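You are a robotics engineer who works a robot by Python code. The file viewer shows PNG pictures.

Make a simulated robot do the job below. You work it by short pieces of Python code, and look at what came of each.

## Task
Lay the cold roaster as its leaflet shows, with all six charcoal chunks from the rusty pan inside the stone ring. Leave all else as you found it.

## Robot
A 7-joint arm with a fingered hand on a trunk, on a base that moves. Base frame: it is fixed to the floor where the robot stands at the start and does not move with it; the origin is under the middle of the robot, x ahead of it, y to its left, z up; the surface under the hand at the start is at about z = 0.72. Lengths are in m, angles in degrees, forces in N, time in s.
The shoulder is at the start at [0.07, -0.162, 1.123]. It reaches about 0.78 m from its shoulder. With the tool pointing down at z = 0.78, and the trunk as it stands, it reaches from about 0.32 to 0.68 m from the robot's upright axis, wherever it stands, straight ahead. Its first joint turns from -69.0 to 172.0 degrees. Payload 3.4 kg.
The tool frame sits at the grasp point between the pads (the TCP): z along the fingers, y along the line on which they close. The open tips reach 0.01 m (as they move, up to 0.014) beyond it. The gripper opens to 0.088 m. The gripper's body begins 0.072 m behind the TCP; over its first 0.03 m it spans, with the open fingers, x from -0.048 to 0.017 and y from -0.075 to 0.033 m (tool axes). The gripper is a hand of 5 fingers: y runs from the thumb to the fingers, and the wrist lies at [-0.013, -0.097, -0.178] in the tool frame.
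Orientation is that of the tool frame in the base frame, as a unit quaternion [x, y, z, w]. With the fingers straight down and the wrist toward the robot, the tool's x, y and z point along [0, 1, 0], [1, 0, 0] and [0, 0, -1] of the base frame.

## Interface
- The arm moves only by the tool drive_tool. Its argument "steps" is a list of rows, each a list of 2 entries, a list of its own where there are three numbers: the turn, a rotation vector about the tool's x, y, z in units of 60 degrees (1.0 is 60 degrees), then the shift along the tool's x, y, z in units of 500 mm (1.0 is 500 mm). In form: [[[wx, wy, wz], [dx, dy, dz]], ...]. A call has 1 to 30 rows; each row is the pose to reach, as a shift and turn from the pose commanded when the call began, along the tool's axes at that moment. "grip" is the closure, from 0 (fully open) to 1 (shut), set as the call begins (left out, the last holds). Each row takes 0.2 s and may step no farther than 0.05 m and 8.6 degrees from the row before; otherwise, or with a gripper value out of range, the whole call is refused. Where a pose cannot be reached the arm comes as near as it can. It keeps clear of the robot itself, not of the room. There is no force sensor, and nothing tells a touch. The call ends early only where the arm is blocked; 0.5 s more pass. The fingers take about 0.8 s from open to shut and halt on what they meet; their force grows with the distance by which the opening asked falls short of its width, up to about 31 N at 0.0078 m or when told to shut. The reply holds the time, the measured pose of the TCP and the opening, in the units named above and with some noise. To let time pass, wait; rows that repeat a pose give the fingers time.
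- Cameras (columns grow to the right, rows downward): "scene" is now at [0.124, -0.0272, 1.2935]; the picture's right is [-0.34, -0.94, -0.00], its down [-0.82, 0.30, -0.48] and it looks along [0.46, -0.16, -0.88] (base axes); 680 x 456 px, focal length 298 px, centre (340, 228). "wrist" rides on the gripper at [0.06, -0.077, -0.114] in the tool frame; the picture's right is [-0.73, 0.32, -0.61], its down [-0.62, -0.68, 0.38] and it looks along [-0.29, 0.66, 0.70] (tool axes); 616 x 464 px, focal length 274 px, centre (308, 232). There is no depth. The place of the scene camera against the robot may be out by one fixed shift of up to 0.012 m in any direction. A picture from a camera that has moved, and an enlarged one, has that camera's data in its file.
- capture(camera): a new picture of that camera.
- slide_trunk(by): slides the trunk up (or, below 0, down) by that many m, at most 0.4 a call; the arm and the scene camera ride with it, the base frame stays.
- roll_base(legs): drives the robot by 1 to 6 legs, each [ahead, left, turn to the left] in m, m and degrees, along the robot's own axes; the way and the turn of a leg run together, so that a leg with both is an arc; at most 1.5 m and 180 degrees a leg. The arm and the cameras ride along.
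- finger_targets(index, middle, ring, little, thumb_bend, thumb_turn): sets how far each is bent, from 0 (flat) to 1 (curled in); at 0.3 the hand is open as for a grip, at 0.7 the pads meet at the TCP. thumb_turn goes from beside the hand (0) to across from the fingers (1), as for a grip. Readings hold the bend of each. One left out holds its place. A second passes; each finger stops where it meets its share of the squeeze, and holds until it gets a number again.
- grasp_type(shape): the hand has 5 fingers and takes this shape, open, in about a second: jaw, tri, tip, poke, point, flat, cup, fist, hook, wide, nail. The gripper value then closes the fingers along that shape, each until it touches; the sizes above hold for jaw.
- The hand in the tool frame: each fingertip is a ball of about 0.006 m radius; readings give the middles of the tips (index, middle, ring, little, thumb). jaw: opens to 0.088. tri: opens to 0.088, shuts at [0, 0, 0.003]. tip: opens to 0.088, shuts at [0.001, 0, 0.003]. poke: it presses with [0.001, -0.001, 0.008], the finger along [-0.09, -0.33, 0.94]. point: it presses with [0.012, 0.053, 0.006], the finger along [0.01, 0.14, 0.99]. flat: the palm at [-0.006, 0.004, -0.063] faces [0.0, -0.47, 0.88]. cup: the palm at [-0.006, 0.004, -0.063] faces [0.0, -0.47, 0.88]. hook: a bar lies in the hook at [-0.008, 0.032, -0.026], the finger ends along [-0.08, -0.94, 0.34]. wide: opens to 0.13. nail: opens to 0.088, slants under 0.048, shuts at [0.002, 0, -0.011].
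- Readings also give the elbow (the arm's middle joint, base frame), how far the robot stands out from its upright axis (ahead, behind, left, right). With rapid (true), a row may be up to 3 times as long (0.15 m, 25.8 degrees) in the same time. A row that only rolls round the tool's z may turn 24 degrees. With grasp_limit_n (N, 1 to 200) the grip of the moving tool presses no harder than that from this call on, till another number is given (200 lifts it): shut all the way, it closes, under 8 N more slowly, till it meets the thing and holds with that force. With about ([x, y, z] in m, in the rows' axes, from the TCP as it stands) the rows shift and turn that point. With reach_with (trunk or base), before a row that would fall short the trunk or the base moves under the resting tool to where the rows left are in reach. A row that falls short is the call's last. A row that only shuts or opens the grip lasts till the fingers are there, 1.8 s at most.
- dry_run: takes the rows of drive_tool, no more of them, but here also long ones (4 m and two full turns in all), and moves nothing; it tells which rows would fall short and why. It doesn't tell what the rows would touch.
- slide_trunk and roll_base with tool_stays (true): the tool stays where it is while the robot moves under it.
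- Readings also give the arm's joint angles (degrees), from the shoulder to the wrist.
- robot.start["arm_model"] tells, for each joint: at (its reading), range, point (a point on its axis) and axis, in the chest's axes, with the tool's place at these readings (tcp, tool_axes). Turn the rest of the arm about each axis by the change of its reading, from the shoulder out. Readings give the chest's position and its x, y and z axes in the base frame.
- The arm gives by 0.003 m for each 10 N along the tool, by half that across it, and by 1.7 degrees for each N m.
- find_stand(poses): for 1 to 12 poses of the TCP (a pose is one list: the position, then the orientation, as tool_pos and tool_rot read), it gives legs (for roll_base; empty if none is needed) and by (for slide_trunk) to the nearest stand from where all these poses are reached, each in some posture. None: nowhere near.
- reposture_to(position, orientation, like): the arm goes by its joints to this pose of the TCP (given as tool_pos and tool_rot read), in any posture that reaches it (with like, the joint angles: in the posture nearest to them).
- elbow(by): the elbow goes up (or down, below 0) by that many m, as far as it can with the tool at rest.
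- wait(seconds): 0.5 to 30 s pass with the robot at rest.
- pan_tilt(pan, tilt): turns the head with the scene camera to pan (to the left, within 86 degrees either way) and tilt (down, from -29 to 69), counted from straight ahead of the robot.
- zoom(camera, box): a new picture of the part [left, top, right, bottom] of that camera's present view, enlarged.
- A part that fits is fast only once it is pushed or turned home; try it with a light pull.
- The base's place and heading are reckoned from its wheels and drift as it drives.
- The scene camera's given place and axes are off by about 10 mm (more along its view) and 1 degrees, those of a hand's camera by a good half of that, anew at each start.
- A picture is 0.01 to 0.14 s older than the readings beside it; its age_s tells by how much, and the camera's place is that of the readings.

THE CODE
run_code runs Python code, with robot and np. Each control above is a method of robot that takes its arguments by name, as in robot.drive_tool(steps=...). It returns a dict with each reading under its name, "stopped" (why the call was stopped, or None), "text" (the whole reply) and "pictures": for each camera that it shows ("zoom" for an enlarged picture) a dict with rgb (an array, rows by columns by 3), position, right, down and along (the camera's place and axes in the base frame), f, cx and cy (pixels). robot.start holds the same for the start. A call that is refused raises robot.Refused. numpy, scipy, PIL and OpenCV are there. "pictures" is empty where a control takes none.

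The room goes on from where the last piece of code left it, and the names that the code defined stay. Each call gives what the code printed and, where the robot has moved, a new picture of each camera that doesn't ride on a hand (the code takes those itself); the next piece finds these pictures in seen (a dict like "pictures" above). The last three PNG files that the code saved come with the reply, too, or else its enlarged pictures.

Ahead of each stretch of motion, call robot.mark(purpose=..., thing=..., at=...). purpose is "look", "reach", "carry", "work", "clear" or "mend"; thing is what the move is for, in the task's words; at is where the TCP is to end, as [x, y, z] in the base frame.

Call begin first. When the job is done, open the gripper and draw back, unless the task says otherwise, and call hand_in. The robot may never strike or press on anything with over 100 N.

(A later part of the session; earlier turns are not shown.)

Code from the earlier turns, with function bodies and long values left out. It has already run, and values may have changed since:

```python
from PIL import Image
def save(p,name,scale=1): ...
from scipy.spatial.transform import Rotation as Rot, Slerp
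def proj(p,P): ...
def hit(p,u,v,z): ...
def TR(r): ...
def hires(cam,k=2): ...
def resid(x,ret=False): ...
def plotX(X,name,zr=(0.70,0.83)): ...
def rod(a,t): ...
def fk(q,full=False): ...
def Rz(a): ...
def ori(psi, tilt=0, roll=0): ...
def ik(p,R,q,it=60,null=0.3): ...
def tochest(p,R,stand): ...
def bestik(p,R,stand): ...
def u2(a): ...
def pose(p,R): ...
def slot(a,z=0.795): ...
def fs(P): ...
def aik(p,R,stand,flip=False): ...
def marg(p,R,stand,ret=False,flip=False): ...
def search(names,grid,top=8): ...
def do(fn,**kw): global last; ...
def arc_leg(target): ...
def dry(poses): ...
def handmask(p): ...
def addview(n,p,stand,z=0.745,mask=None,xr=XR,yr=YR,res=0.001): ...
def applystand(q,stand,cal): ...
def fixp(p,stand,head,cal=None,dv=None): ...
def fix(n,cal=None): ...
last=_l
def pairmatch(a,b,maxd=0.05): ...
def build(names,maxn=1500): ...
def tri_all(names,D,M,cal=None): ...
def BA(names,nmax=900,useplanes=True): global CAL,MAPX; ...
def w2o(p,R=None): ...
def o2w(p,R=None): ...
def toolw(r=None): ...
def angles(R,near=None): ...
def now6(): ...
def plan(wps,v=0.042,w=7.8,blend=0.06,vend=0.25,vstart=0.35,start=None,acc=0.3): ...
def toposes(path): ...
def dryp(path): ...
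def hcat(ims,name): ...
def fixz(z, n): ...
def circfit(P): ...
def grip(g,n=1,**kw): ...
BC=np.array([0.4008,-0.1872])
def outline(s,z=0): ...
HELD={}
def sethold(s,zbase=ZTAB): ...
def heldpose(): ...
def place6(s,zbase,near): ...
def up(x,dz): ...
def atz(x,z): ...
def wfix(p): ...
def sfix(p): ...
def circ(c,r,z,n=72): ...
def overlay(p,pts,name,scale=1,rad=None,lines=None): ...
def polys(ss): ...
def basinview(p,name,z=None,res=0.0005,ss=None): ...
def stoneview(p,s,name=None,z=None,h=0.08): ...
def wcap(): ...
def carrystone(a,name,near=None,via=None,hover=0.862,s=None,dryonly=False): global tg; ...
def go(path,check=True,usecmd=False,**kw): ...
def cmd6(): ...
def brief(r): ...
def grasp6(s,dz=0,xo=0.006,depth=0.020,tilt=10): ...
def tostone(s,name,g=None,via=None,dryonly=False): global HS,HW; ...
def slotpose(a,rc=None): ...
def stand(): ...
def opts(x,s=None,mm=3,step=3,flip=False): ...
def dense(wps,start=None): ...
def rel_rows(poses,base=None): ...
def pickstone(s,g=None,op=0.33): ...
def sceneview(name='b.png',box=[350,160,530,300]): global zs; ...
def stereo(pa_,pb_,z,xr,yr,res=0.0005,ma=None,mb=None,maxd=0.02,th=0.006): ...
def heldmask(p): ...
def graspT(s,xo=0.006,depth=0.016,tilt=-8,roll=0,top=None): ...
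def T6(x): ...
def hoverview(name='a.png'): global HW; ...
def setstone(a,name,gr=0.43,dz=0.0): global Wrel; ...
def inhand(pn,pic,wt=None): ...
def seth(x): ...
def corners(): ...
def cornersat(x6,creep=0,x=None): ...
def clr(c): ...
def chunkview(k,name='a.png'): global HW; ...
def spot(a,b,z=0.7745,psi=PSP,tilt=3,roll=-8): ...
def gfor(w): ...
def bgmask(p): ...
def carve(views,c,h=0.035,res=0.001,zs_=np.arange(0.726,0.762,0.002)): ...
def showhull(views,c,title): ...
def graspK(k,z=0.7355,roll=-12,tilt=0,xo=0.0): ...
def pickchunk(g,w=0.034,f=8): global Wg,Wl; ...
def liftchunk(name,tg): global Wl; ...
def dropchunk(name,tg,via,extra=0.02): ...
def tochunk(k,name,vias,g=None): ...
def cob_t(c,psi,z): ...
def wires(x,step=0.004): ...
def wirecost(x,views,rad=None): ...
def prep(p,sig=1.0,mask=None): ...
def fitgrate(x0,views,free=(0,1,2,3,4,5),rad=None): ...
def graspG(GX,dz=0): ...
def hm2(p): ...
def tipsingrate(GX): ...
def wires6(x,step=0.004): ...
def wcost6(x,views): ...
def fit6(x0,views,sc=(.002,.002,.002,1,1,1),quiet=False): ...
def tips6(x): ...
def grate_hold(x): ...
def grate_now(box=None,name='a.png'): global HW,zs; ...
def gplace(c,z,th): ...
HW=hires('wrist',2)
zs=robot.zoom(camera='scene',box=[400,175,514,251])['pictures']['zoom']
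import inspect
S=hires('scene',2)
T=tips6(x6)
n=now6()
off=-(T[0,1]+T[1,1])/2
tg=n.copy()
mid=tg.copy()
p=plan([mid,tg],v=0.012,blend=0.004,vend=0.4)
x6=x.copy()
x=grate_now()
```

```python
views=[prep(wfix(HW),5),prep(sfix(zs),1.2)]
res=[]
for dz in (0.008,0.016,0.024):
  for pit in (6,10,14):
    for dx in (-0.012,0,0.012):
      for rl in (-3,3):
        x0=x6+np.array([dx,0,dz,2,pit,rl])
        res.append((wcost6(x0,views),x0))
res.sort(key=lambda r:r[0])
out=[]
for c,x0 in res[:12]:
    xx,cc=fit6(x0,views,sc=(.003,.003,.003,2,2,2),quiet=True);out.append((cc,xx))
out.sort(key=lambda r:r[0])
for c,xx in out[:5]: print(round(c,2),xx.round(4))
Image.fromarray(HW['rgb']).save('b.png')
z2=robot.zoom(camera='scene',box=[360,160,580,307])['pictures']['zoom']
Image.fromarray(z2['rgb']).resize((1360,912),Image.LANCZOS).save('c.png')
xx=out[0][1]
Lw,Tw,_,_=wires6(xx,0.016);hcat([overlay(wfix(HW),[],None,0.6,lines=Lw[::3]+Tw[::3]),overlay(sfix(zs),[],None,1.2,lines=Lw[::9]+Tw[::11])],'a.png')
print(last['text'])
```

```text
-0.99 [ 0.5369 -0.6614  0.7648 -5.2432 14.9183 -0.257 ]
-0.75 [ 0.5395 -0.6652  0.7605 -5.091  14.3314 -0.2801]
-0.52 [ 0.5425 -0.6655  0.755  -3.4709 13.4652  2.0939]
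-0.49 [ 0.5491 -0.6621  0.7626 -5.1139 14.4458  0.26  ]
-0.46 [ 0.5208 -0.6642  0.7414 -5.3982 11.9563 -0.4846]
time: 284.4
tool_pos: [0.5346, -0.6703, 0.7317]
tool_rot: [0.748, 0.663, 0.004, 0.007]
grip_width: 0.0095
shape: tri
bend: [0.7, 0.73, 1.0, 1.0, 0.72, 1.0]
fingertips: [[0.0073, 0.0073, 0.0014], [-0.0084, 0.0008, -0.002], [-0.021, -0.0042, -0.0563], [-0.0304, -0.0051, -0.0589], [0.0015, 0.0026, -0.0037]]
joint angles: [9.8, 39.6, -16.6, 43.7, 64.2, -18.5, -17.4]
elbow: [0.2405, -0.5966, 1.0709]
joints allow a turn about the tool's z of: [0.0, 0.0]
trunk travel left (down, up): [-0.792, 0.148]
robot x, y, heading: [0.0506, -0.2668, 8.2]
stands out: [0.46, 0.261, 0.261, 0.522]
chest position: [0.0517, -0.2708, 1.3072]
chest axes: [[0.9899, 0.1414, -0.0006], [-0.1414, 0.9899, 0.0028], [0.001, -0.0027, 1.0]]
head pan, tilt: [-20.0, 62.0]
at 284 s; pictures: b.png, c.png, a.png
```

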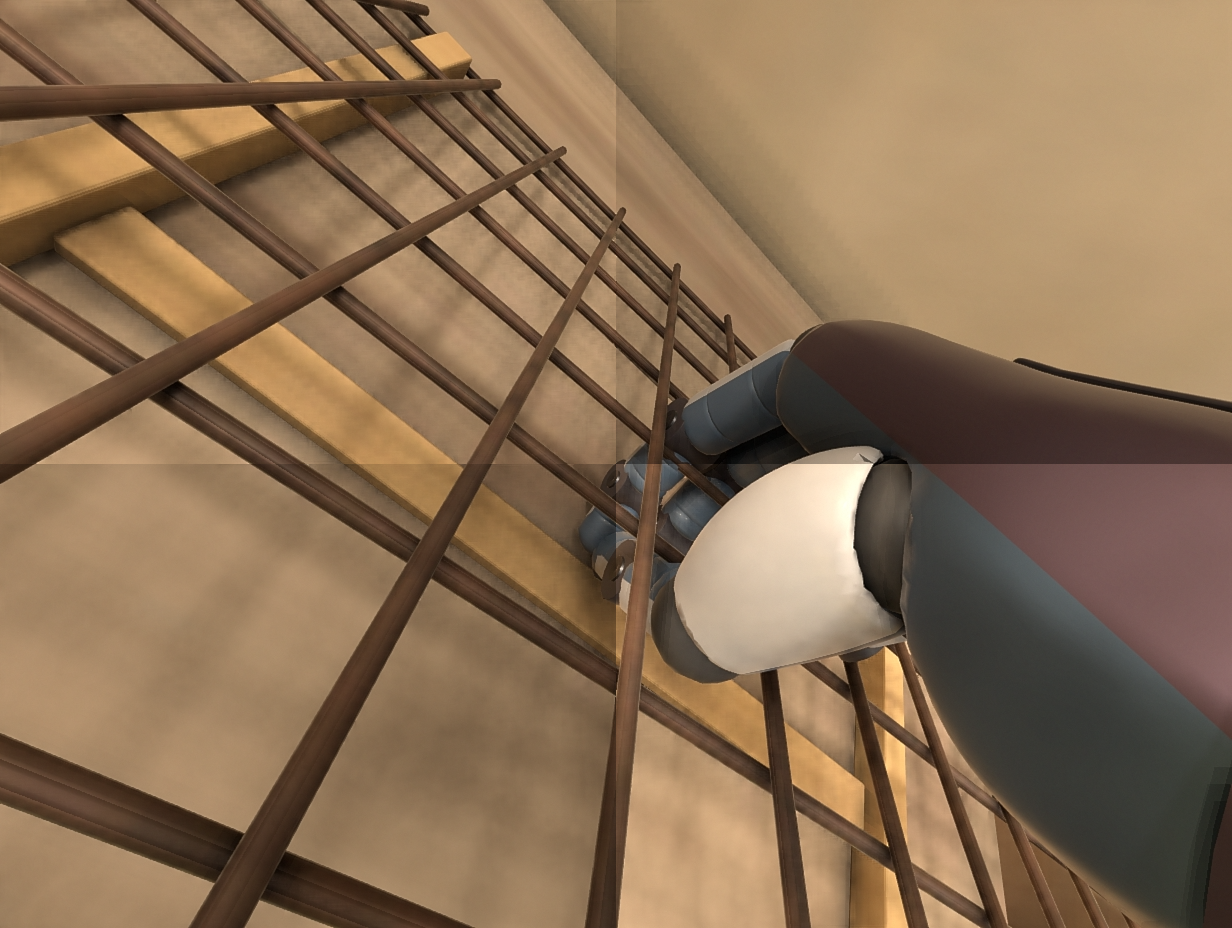

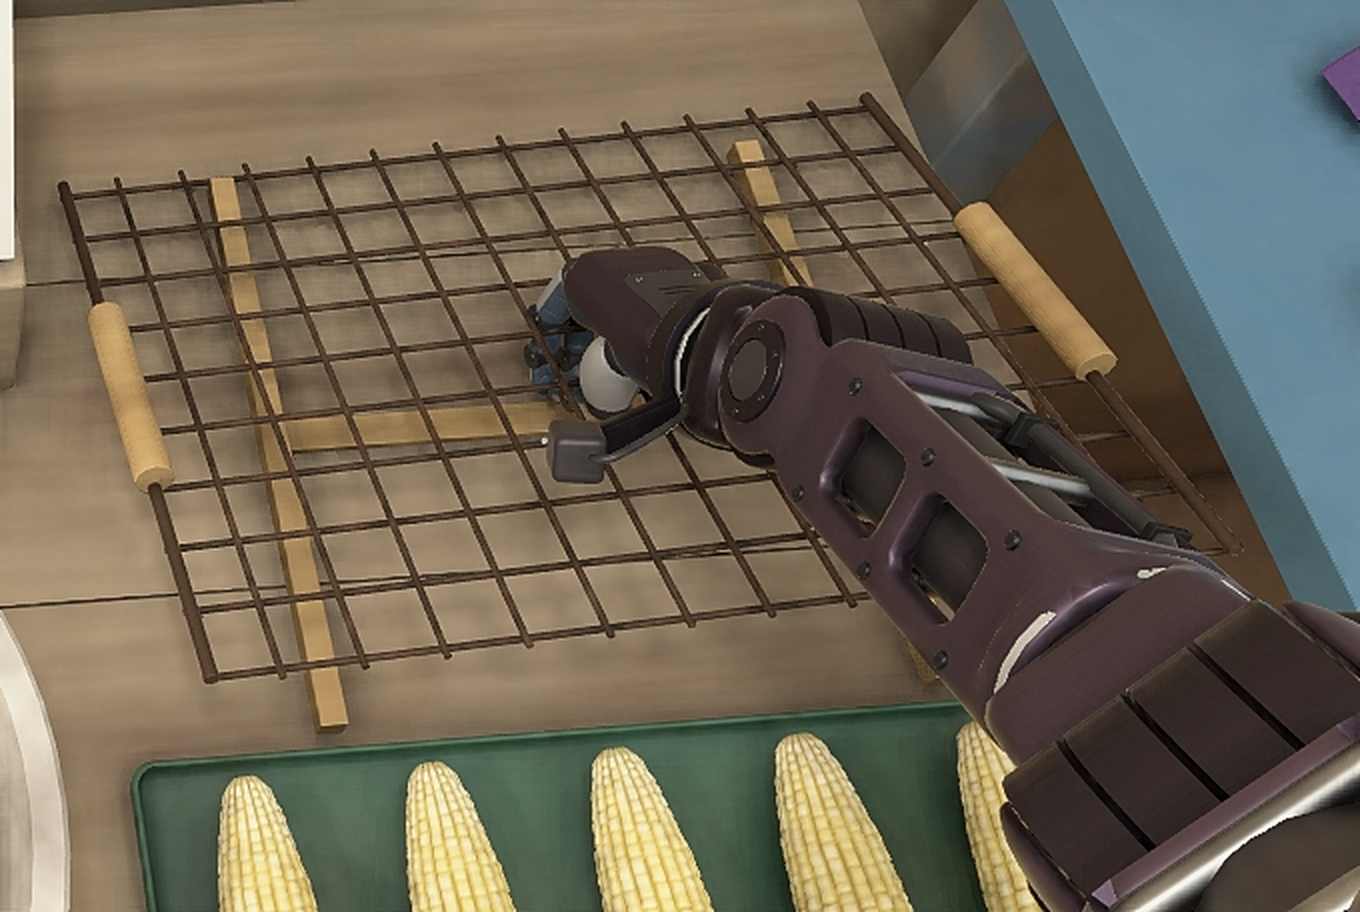

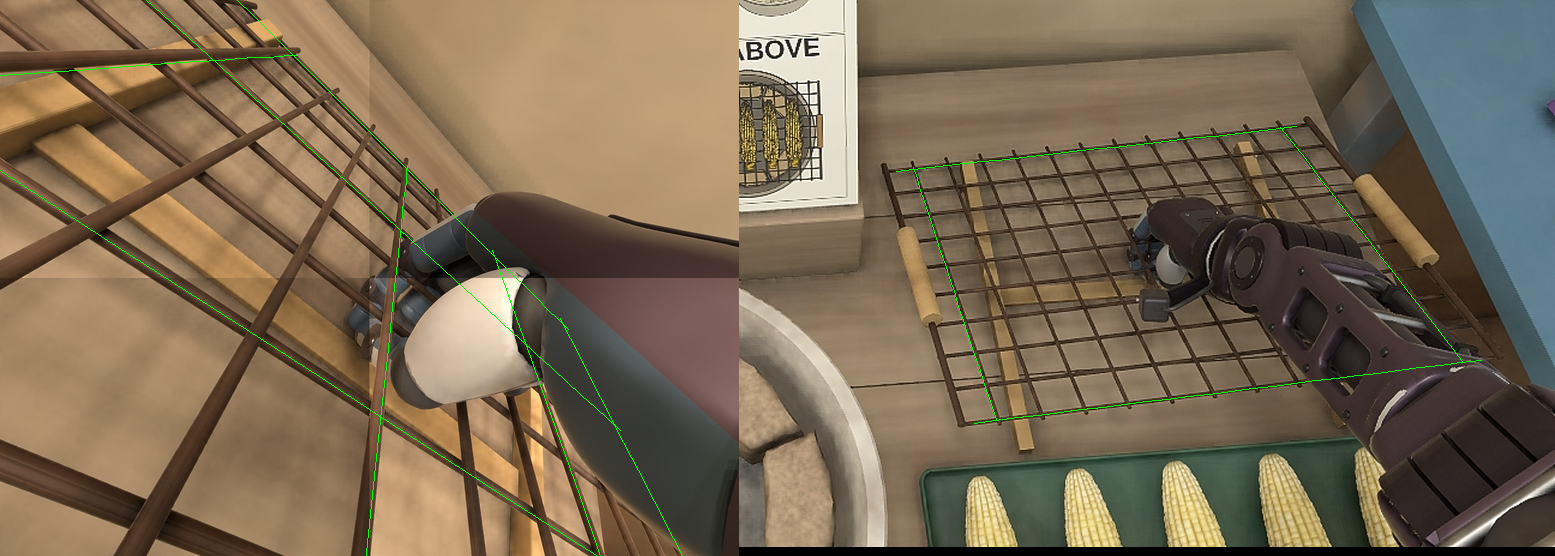

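```python
xx,c=fit6(out[0][1],[prep(wfix(HW),3),prep(sfix(zs),1.0)]);xx,c=fit6(xx,[prep(wfix(HW),3),prep(sfix(zs),1.0)])
x6=xx.copy();grate_hold(x6);print(HELD['p'],(tips6(x6)*1e3).round(1))
A=gplace(x6[:2],0.805,-6.5);print(A)
print(dryp(plan([A],v=0.02,w=4)))
B=gplace((0.42,-0.63),0.87,-8);C=gplace(BC[:2],0.87,-8);D=gplace(BC[:2],0.8325,-8)
print(B,C,D)
print(dryp(plan([A,B,C,D])))
for cz in (1.25,1.306,1.36,1.42):
    print(cz,[marg(q[:3],ori(*q[3:]),(0.0506,-0.2668,8.2,cz)) for q in (A,B,(B+C)/2,C,D)])
```

```text
[ 0.5367 -0.6608  0.7652 -5.0988 15.1048 -0.1994] -1.171
[ 0.5368 -0.6608  0.7651 -5.0668 15.1195 -0.1525] -1.174
[ 0.00373937  0.00022427 -0.03337702] [[ 16.5   3.3 -31.4]
 [  8.9 -12.2 -30.1]
 [-11.3 -24.6  20.6]
 [-13.2 -33.9  22.8]
 [ 10.4  -2.3 -27.9]]
[ 0.54523886 -0.66554114  0.77282983 -8.3219853  16.01247288  0.43322722]
every row is in reach
[ 0.42827219 -0.63497089  0.83782983 -9.8219853  16.01247288  0.43322722] [ 0.40907219 -0.19217089  0.83782983 -9.8219853  16.01247288  0.43322722] [ 0.40907219 -0.19217089  0.80032983 -9.8219853  16.01247288  0.43322722]
every row is in reach
1.25 [np.float64(65.25059081711373), np.float64(32.10048294681553), np.float64(15.002467710811118), np.float64(12.357917386997585), np.float64(15.556551238672881)]
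1.306 [np.float64(45.72784720837486), np.float64(41.67652331793494), np.float64(27.54385561123405), np.float64(16.873608497657415), np.float64(18.82518368051211)]
1.36 [np.float64(4.6882440193568575), np.float64(44.044101387419346), np.float64(40.50161384422444), np.float64(19.522642909181315), np.float64(20.073426094129275)]
1.42 [-99, np.float64(46.35816104214197), np.float64(43.41941989061522), np.float64(20.360309788598016), np.float64(19.391537506554442)]
at 284 s; pictures: scene
```

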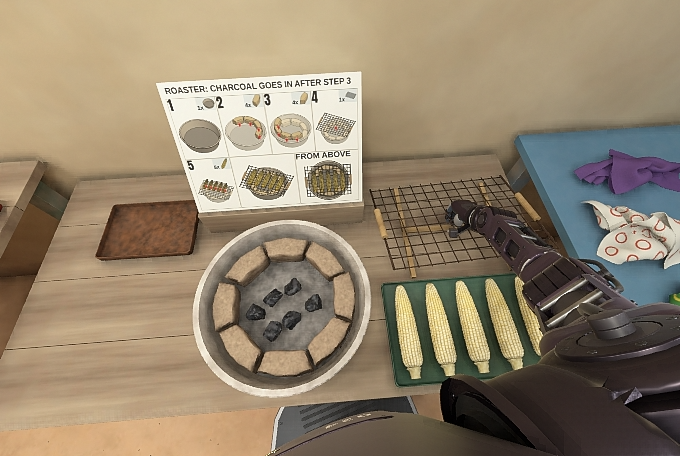

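```python
robot.mark(purpose='carry',thing='grate',at=[float(v) for v in A[:3]])
p=plan([A],v=0.012,w=3.5);print(len(p))
go(p)
x=grate_now();print(last['fingertips'])
```

```text
7
t 287.1 stopped None w 0.0018 bend [0.71, 0.75, 1.0, 1.0, 0.77, 1.0] q [-3, 39, -5, 59, 52, -8, -7] chest [0.0517, -0.271, 1.3072] 
   world [ 0.5443 -0.6656  0.7731] [-8.4 15.9  0.5] err [-1.  -0.1  0.3 -0.1 -0.1  0.1]
pred [ 0.5359 -0.6609  0.8053] [-6.5  0.1  0.1] fit [ 0.5332 -0.6563  0.8065] [-6.1 -0.1 -0.7] -0.07
[[ 16.4   0.2 -34.5]
 [ -6.2 -29.9  18.8]
 [ 15.8  -7.6 -29.1]]
[[0.0081, 0.0037, 0.0022], [-0.0084, -0.0032, -0.0047], [-0.0217, -0.0022, -0.0555], [-0.0304, -0.0051, -0.0589], [0.0004, 0.0049, -0.0032]]
at 287 s; pictures: scene, a.png
```

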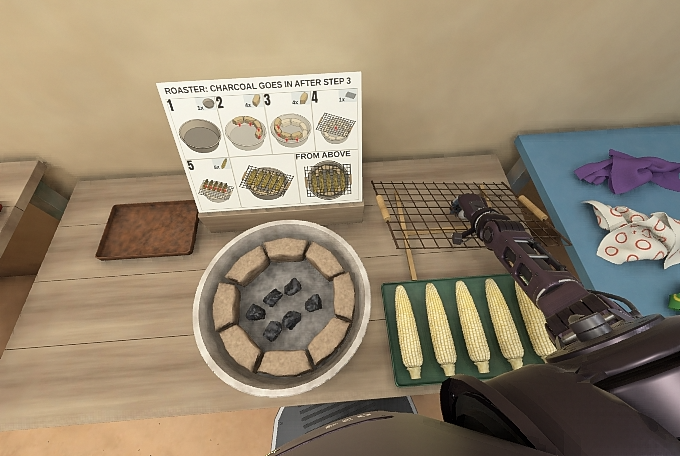

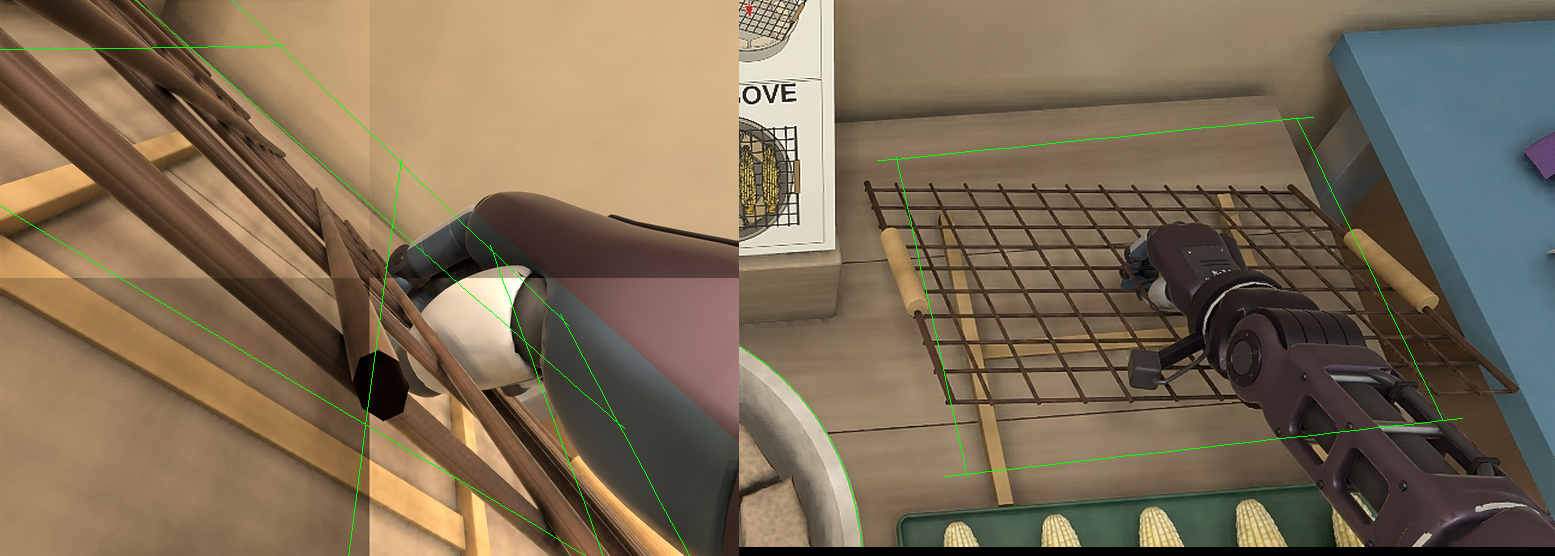

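```python
from scipy.optimize import least_squares
def pnp(p,uvs,loc,x0):
    def r(x):
        R=Rot.from_euler('ZYX',x[3:6],degrees=True);return (proj(p,x[:3]+R.apply(loc))-uvs).ravel()
    s=least_squares(r,x0,x_scale=[.01,.01,.01,3,3,3]);print(s.x.round(4),np.abs(s.fun).max().round(1));return s.x
uvs=(np.array([[868,184],[1291,187],[948,403],[1516,389]])-[739,0])/1.2
loc=np.array([[.146,.208,0],[.146,-.208,0],[-.146,.208,0],[-.146,-.208,0]])
x=pnp(sfix(zs),uvs,loc,np.r_[0.535,-0.66,0.8,-10,20,0])
x,c=fit6(x,[prep(sfix(zs),1.2)]);x,c=fit6(x,[prep(sfix(zs),1.0)])
R=Rot.from_euler('ZYX',x[3:6],degrees=True);print((x[:3]+R.apply(loc)).round(3))
print((tips6(x)*1e3).round(1))
z2=robot.zoom(camera='scene',box=[360,160,580,307])['pictures']['zoom']
Lw,Tw,_,_=wires6(x,0.016)
overlay(sfix(z2),[],'c.png',2,lines=Lw[::9]+Tw[::11])
Image.fromarray(HW['rgb']).save('b.png')
print(R.inv().apply(wfix(HW)['position']-x[:3]))
```

```text
[ 0.538  -0.6654  0.8019 -5.3555 23.1422  7.032 ] 2.6
[ 0.5345 -0.6616  0.8029 -5.9422 23.8629  6.5298] -0.577
[ 0.5332 -0.6604  0.8053 -5.9022 23.9394  6.6701] -0.655
[[ 0.697 -0.47   0.768]
 [ 0.635 -0.879  0.724]
 [ 0.431 -0.442  0.887]
 [ 0.369 -0.851  0.842]]
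[[ 28.2   1.1 -24.1]
 [ 17.9 -15.  -21.8]
 [-14.3 -23.5  18.8]
 [-19.  -32.   20.3]
 [ 25.4  -6.1 -18.5]]
[-0.10168354  0.0605723   0.00706828]
at 287 s; pictures: c.png, b.png
```

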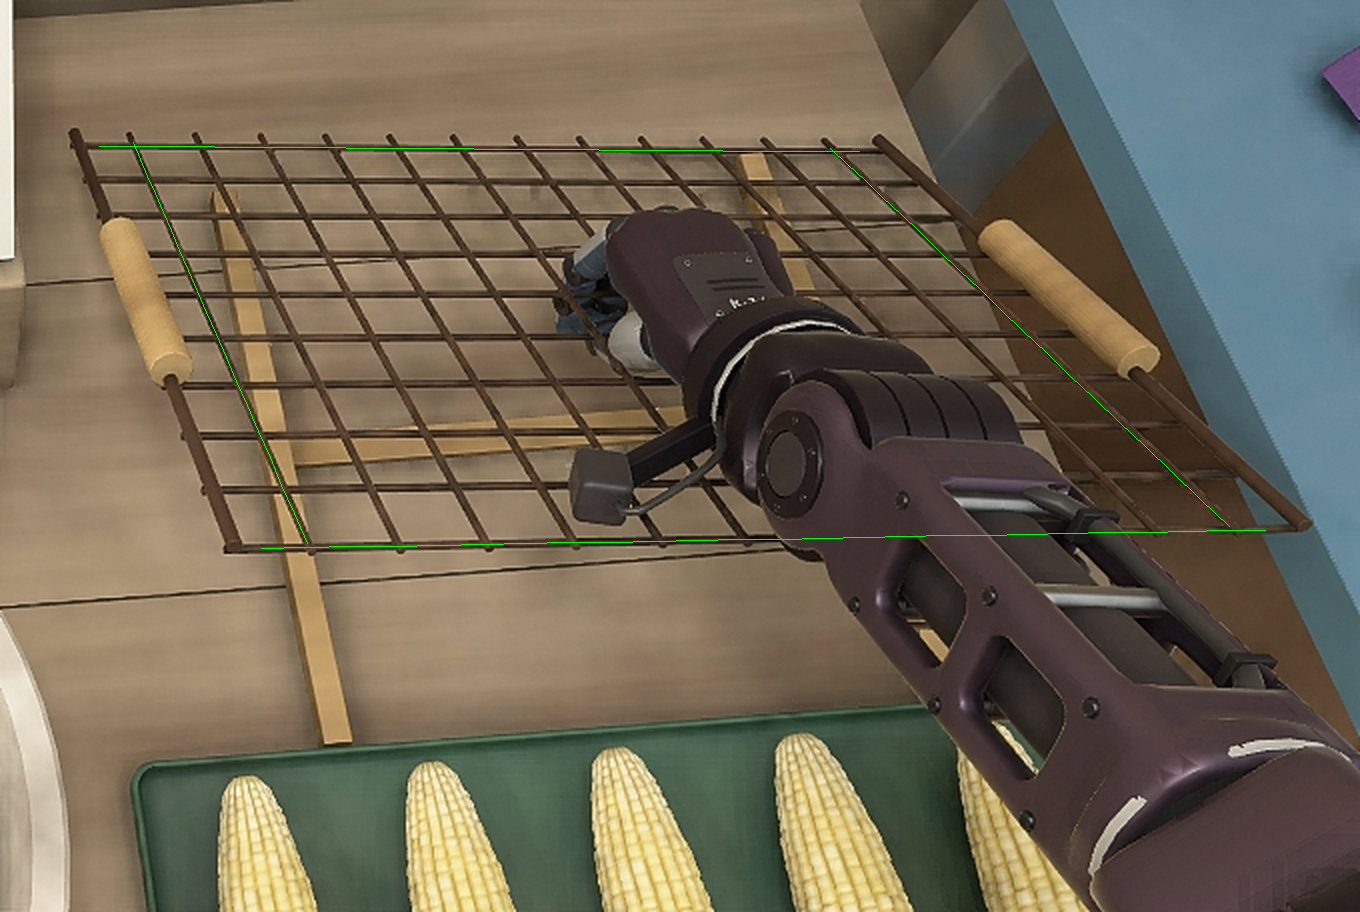

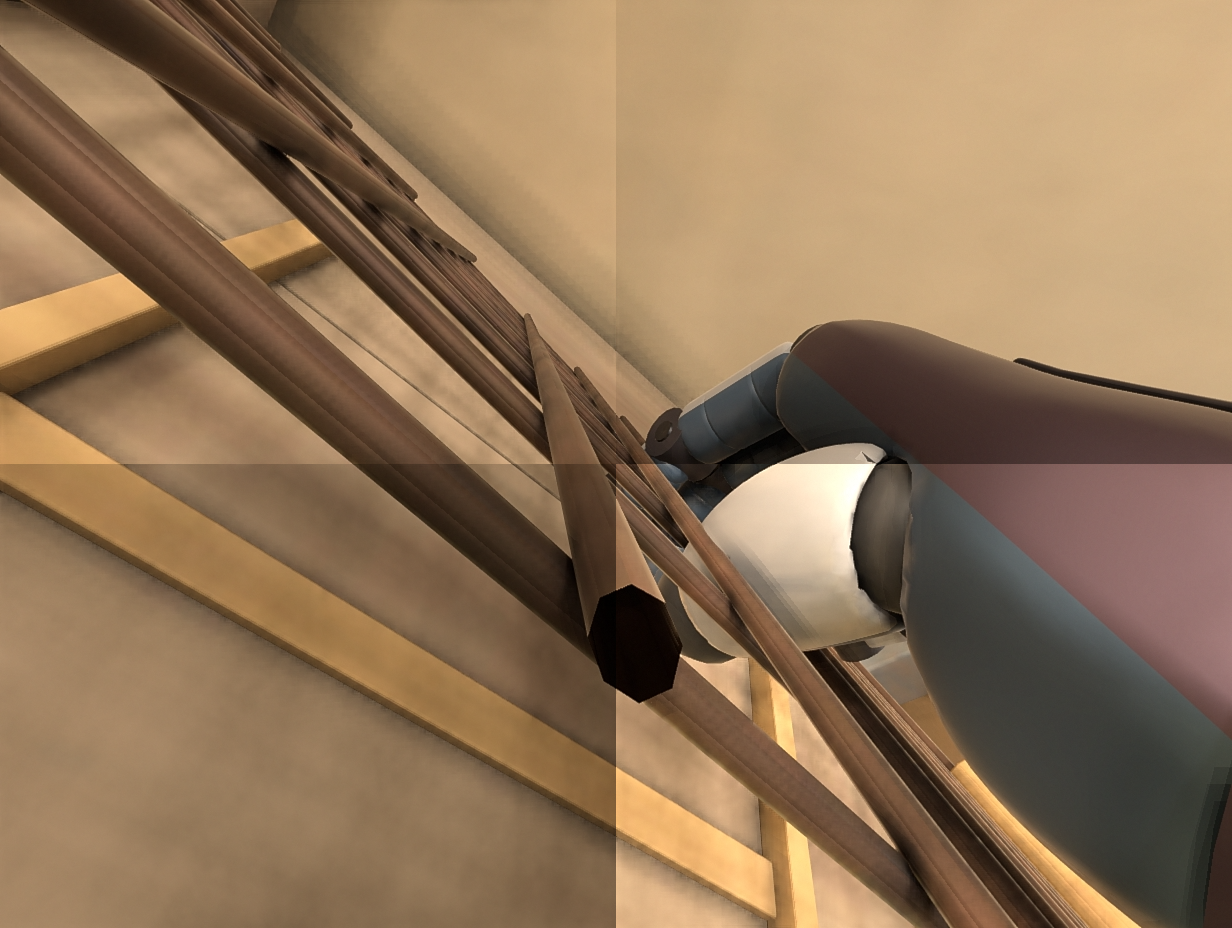

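```python
x6=x.copy();grate_hold(x6);print(HELD['p'])
def gp2(c,z,th,pitch=0,roll=0):
    R=Rot.from_euler('ZYX',[th,pitch,roll],degrees=True)*HELD['R'].inv();p=np.r_[c,z]-R.apply(HELD['p']);return np.r_[p,angles(R,0)]
for pit in (0,8,16,24):
    D=gp2(BC[:2],0.8325+0.144*np.sin(np.radians(pit)),-8,pit,0);print(pit,D.round(3))
    for st in [(0.0506,-0.2668,8.2,1.306),(0.0506,-0.2668,8.2,1.42),(-0.02,-0.277,8.2,1.306),(-0.06,-0.28,8.2,1.306)]:
        print('   ',st,marg(D[:3],ori(*D[3:]),st,ret=True))
    A=gp2(x6[:2],0.89,-7,pit,0);B=gp2((0.42,-0.62),0.92,-8,pit,0);C=gp2(BC[:2],0.92,-8,pit,0)
    print(dryp(plan([A,B,C,D])))
```

```text
[ 0.00389787 -0.0024967  -0.03413675]
0 [ 0.423 -0.197  0.808 -5.54  39.885 -6.841]
    (0.0506, -0.2668, 8.2, 1.306) (np.float64(16.705555890877804), array([ -8.63416069,  -6.16935248, -44.40614508,  70.82048452,
       -96.43062569, -64.29444411, 101.66758689]))
    (0.0506, -0.2668, 8.2, 1.42) (-99, None)
    (-0.02, -0.277, 8.2, 1.306) (np.float64(15.79560087920214), array([  4.0362507 ,  -7.20439912, -45.81619242,  60.69076879,
       -88.05198237, -63.57513674, 102.25646518]))
    (-0.06, -0.28, 8.2, 1.306) (np.float64(16.030644228962572), array([ 13.15675435,  -6.78486787, -51.36175069,  52.59983585,
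       -79.72869998, -64.96935577, 105.09397425]))
every row is in reach
8 [ 0.42  -0.197  0.825 -5.776 31.892 -6.438]
    (0.0506, -0.2668, 8.2, 1.306) (np.float64(18.197101529969302), array([-10.70691354,  -4.71870675, -44.12880031,  83.60905965,
       -82.89439049, -62.80289847,  85.74036493]))
    (0.0506, -0.2668, 8.2, 1.42) (np.float64(11.563153908663137), array([  6.68487373, -10.39324613, -59.69659274,  34.64635745,
       -80.50726019, -68.19678736, 123.51704947]))
    (-0.02, -0.277, 8.2, 1.306) (np.float64(17.90007002846832), array([  2.23600298,  -5.09992997, -44.99372279,  74.25589391,
       -73.87851892, -63.06385075,  85.66630421]))
    (-0.06, -0.28, 8.2, 1.306) (np.float64(17.460278804271226), array([ 10.4775914 ,  -4.56639932, -47.64831691,  67.30783099,
       -67.78746937, -63.5397212 ,  87.81012466]))
every row is in reach
16 [ 0.416 -0.196  0.843 -5.935 23.897 -6.1  ]
    (0.0506, -0.2668, 8.2, 1.306) (np.float64(17.07562072880401), array([-12.64428546,  -5.92437927, -41.41006776,  93.58591862,
       -71.21220708, -63.15368641,  70.23963006]))
    (0.0506, -0.2668, 8.2, 1.42) (np.float64(17.898832158876445), array([  0.25709193,  -5.10116784, -51.6029518 ,  57.62339492,
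       -73.38574914, -63.02310032, 102.58756747]))
    (-0.02, -0.277, 8.2, 1.306) (np.float64(16.555400728640166), array([  0.77639286,  -5.80382684, -41.40350653,  84.15713891,
       -62.27180425, -64.44459927,  70.2268201 ]))
    (-0.06, -0.28, 8.2, 1.306) (np.float64(17.12783187307062), array([  8.04395023,  -5.87216813, -41.18813916,  77.42706887,
       -58.00127258, -63.61326857,  71.30049207]))
every row is in reach
24 [ 0.412 -0.196  0.859 -6.037 15.902 -5.801]
    (0.0506, -0.2668, 8.2, 1.306) (np.float64(14.11346457839592), array([-13.36441633,  -8.30934424, -38.62434108, 101.33080456,
       -60.57965283, -66.88653542,  56.10819342]))
    (0.0506, -0.2668, 8.2, 1.42) (np.float64(18.720313714731134), array([ -3.61975785,  -4.27968629, -45.38520879,  71.16300465,
       -63.25029525, -61.11293821,  84.97561435]))
    (-0.02, -0.277, 8.2, 1.306) (np.float64(13.611463571073813), array([ -0.66877481,  -9.38853643, -35.55470208,  91.38963808,
       -53.45874308, -66.97823204,  55.23878305]))
    (-0.06, -0.28, 8.2, 1.306) (np.float64(13.967995078464298), array([  6.85319046,  -9.03200492, -34.77158748,  84.50241004,
       -49.29242224, -66.54054783,  56.27965372]))
every row is in reach
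at 287 s; pictures: scene
```

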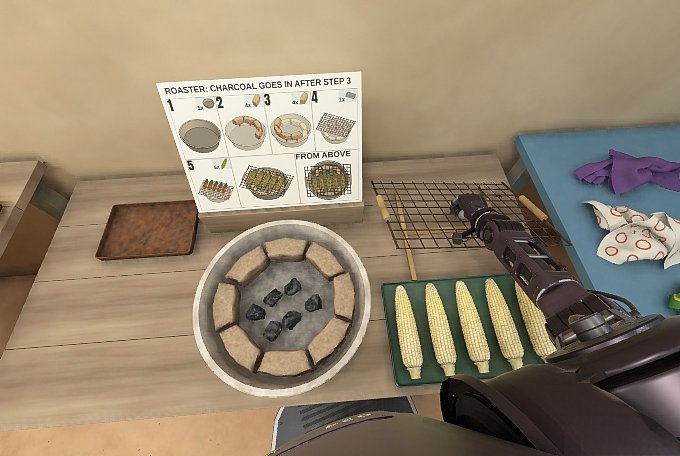

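```python
A=gp2(x6[:2],0.875,-7,14,3);B=gp2((0.44,-0.61),0.915,-8,8,0)
robot.mark(purpose='carry',thing='grate',at=[float(v) for v in B[:3]])
p=plan([A,B],v=0.018,w=2.5,blend=0.03);print(len(p))
go(p)
def grate_now2(name='a.png',wr=False):
    global HW,zs
    q,a=heldpose();HW=hires('wrist',2)
    uv=proj(sfix(robot.capture(camera='scene')['pictures']['scene']),q);w_=340;h_=228
    x0_=int(np.clip(uv[0]-w_/2,0,680-w_));y0_=int(np.clip(uv[1]-h_/2,0,456-h_))
    zs=robot.zoom(camera='scene',box=[x0_,y0_,x0_+w_,y0_+h_])['pictures']['zoom']
    V=[prep(sfix(zs),1.2)];o=[]
    for dp in (-4,0,4):
        for dr in (-3,0,3): o.append(fit6(np.r_[q,a]+[0,0,0,0,dp,dr],V,quiet=True))
    x,c=min(o,key=lambda r:r[1])
    print('pred',q.round(4),a.round(1),'fit',x[:3].round(4),x[3:].round(1),round(c,2));print((tips6(x)[[0,1,4]]*1e3).round(1))
    Lw,Tw,_,_=wires6(x,0.016);hcat([overlay(wfix(HW),[],None,0.5,lines=Lw[::3]+Tw[::3]),overlay(sfix(zs),[],None,1.6,lines=Lw[::9]+Tw[::11]+[circ(BC,0.191,0.831)])],name);return x
x=grate_now2()
```

```text
13
t 290.9 stopped None w 0.0018 bend [0.71, 0.76, 1.0, 1.0, 0.77, 1.0] q [-30, 16, 27, 106, 26, -16, -6] chest [0.0512, -0.2697, 1.3045] 
   world [ 0.4603 -0.6177  0.8888] [-6.  31.6 -6.2] err [ 1.4  2.   0.9 -0.2 -0.3  0.2]
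pred [ 0.4415 -0.6081  0.916 ] [-8.1  8.3  0.2] fit [ 0.4412 -0.6097  0.9162] [-8.1  9.6  0.3] -0.61
[[ 27.    2.7 -23.4]
 [ 17.9 -12.7 -22.4]
 [ 27.1  -4.8 -19.8]]
at 291 s; pictures: scene, a.png
```

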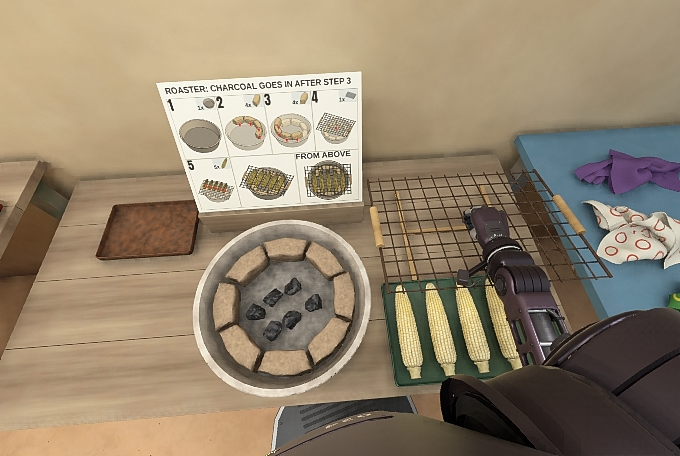

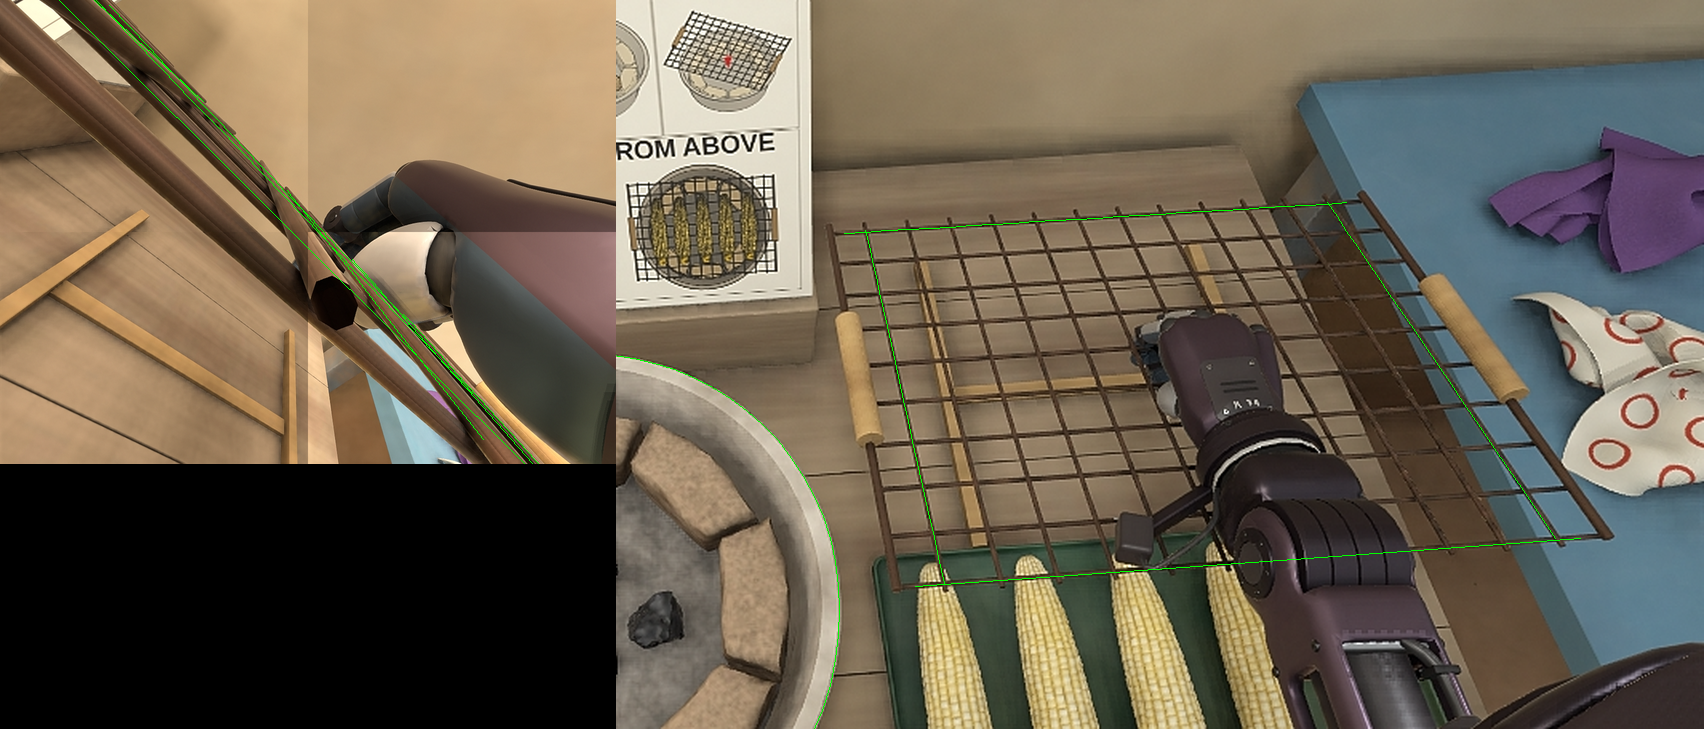

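```python
x6=x.copy();grate_hold(x6)
M=gp2((0.40,-0.33),0.91,-8,7,0);C=gp2(BC[:2],0.868,-8,5,0)
robot.mark(purpose='carry',thing='grate',at=[float(v) for v in C[:3]])
p=plan([M,C],v=0.028,w=3,blend=0.08,acc=0.2);print(len(p))
go(p)
x=grate_now2();print(last['elbow'])
```

```text
20
t 296.9 stopped None w 0.0018 bend [0.72, 0.76, 1.0, 1.0, 0.77, 1.0] q [-9, -1, -50, 84, -84, -68, 89] chest [0.0512, -0.2673, 1.3067] 
   world [ 0.421  -0.1963  0.8388] [-5.5 36.4 -7. ] err [-1.  -0.7 -3.5  0.1  0.2 -0.2]
pred [ 0.3997 -0.1878  0.8643] [-8.1  4.8 -0.2] fit [ 0.4009 -0.1869  0.8646] [-6.9  5.7 -0.7] -0.6
[[ 26.3   1.3 -23.4]
 [ 15.5 -14.5 -22.9]
 [ 26.2  -6.2 -19.8]]
[0.1121, -0.3924, 0.999]
at 297 s; pictures: scene, a.png
```

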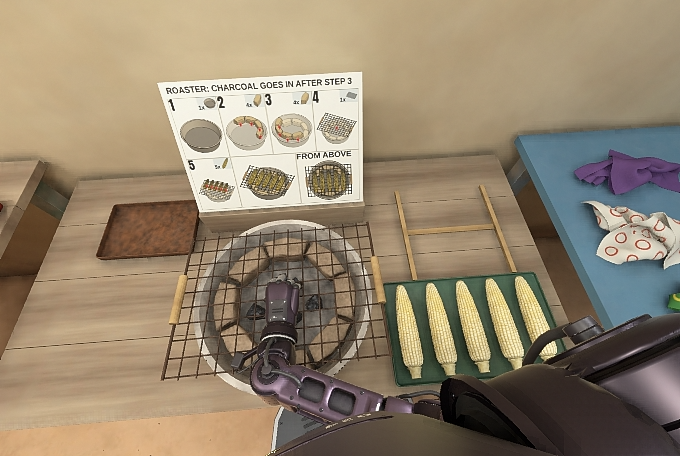

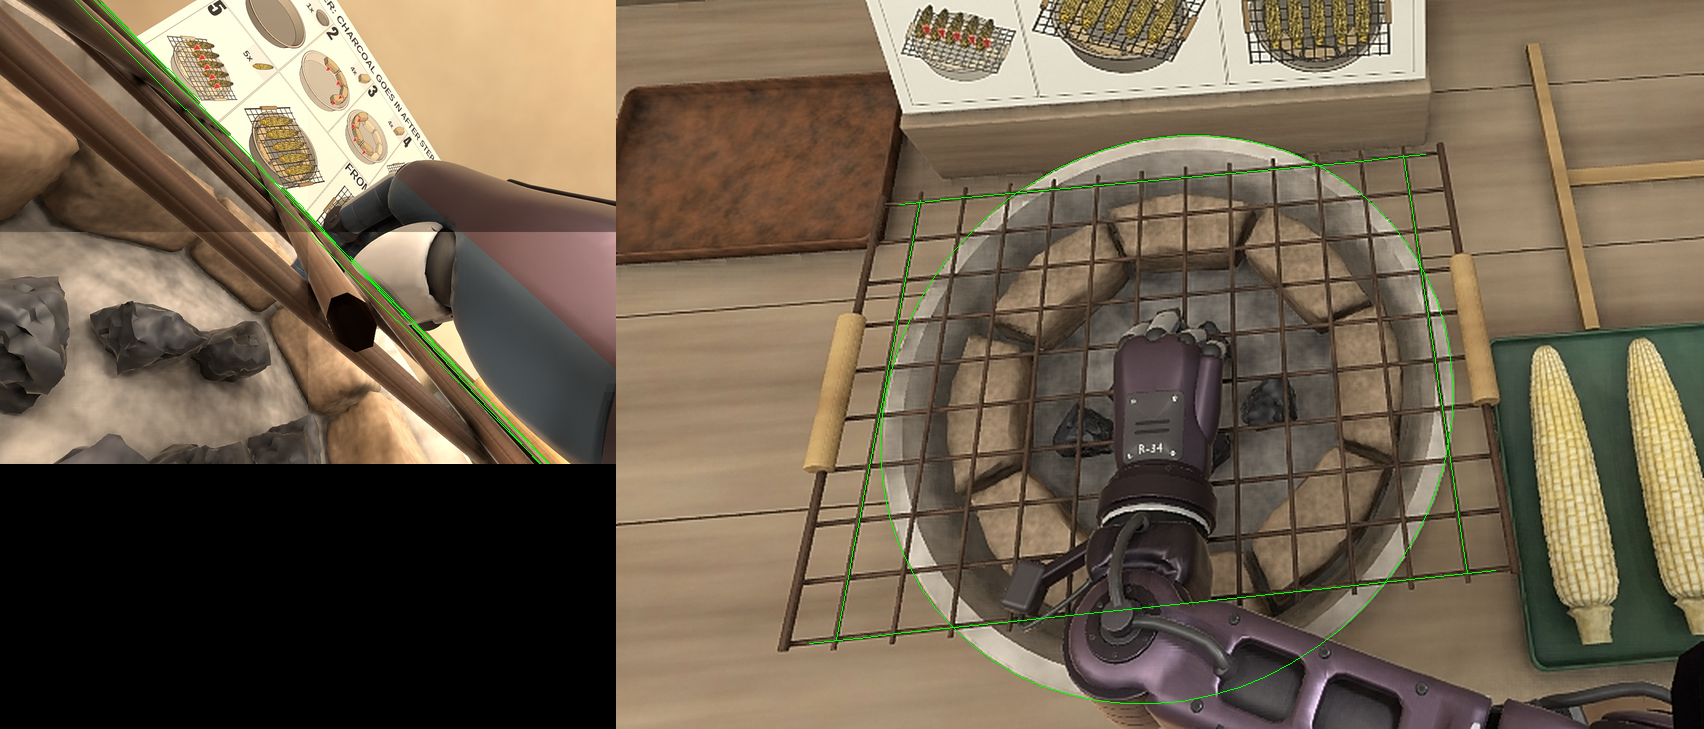

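```python
Sf=sfix(S)
ch=[(585,573),(546,594),(511,624),(627,606),(584,639),(545,661)]
P=[hit(Sf,c,0.778) if False else None for c in ch]
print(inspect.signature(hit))
P=[np.array(hit(Sf,c[0],c[1],0.778)) if len(inspect.signature(hit).parameters)==4 else np.array(hit(Sf,c,0.778)) for c in ch]
for q in P: print(q.round(3),(Rz(8).apply(q-np.r_[BC[:2],0.778])*1e3).round(0))
pts=[np.r_[q[:2],z] for q in P for z in (0.76,0.77,0.78,0.79,0.80)]
overlay(wfix(HW),pts,'a.png',1)
print(wfix(HW)['position'])
```

```text
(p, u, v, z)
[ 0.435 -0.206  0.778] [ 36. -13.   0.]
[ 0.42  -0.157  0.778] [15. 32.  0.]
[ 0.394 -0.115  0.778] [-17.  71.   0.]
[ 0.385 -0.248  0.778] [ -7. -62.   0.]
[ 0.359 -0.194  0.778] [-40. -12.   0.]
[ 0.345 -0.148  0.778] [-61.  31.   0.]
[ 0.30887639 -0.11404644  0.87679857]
at 297 s; pictures: a.png
```

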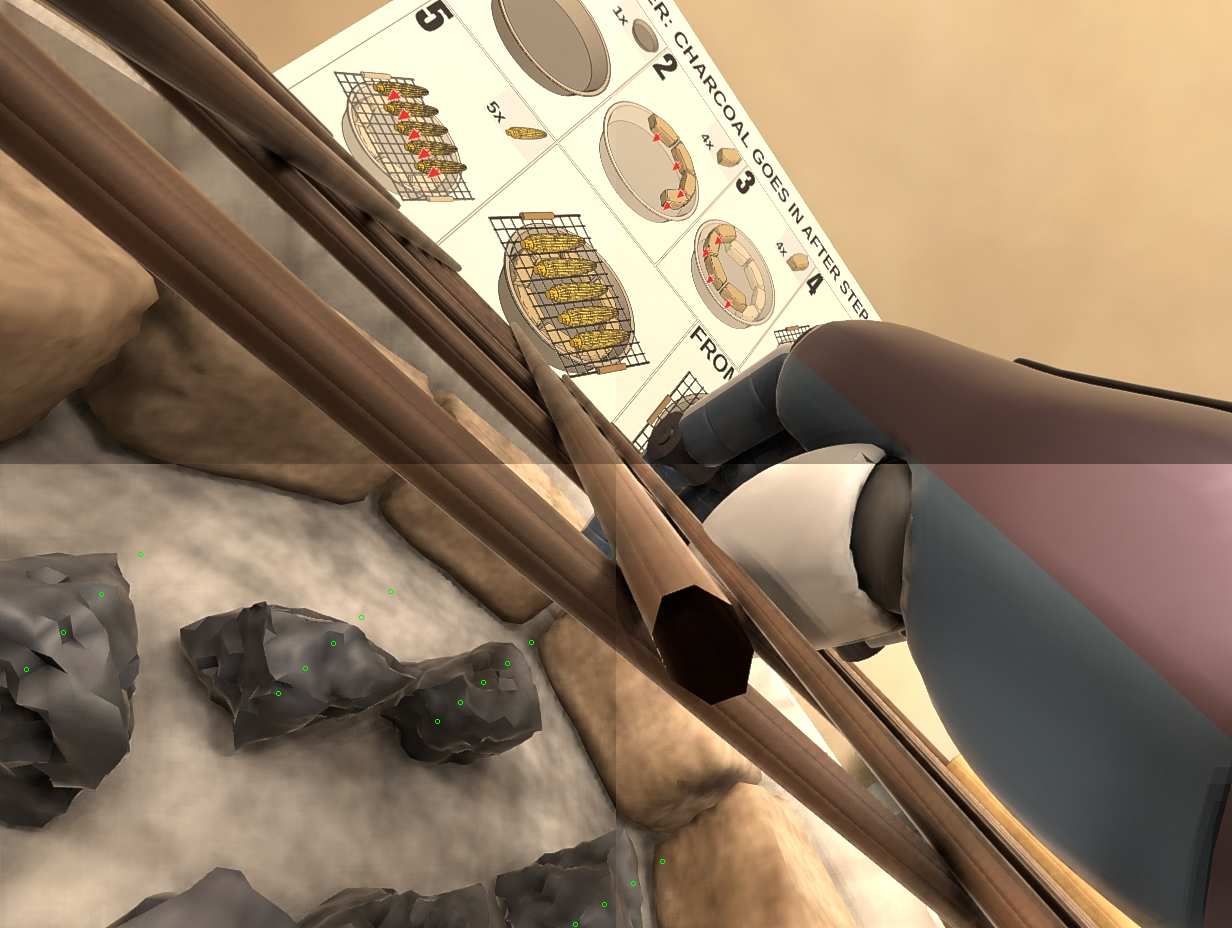

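```python
x6=x.copy();grate_hold(x6);print(HELD['p'])
GZ=0.8335
def relpose(tilt,roll,pt,psi=-7.0,z=GZ,c=None):
    c=BC[:2] if c is None else c
    R=ori(psi,tilt,roll);return np.r_[np.r_[c,z]-R.apply(pt),psi,tilt,roll]
D1=gp2(BC[:2],0.846,-8,5.5,0);print(D1)
D2=relpose(34,-6,HELD['p'],psi=-6.7);D3=relpose(22,-2,[0.003,-0.001,-0.032],psi=-7.5)
print(D2,D3)
print(dryp(plan([D1,D2,D3],v=0.01,w=3)))
robot.mark(purpose='carry',thing='grate',at=[float(v) for v in D2[:3]])
go(plan([D1],v=0.008,w=2,vend=0.5))
go(plan([D2],v=0.006,w=2,vend=0.5),grip=1.0,grasp_limit_n=6)
x=grate_now2();print(last['fingertips'])
```

```text
[ 0.00335543 -0.00145918 -0.03383326]
[ 0.42080923 -0.19668141  0.82015796 -7.13372265 36.63072541 -6.08531433]
[ 0.41969189 -0.19634014  0.80671135 -6.7        34.         -6.        ] [ 0.41302087 -0.19295937  0.80431987 -7.5        22.         -2.        ]
every row is in reach
t 298.0 stopped None w 0.0018 bend [0.72, 0.76, 1.0, 1.0, 0.77, 1.0] q [-7, -1, -52, 79, -84, -70, 94] chest [0.0511, -0.2674, 1.3064] 
   world [ 0.4206 -0.1977  0.8216] [-6.8 36.7 -6.4] err [-0.2 -1.   1.4  0.4  0.  -0.3]
t 299.3 stopped None w 0.0024 bend [0.68, 0.74, 1.0, 1.0, 0.74, 1.0] q [-5, -1, -53, 76, -81, -70, 96] chest [0.0514, -0.2675, 1.3062] 
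   world [ 0.4197 -0.1963  0.8071] [-7.  34.3 -6. ] err [ 0.   0.1  0.4 -0.3  0.3 -0. ]
pred [ 0.4008 -0.187   0.8338] [-7.9  7.9  0. ] fit [ 0.4016 -0.187   0.8339] [-11.2   0.1   0.2] -0.53
[[ 28.4   2.9 -25.7]
 [ 18.2 -13.5 -25.3]
 [ 19.8  -4.1 -25.9]]
[[0.0083, 0.0084, 0.0035], [-0.0079, -0.0008, -0.0015], [-0.0217, -0.0022, -0.0555], [-0.0304, -0.0051, -0.0589], [0.0015, 0.0008, -0.0007]]
at 299 s; pictures: scene, a.png
```

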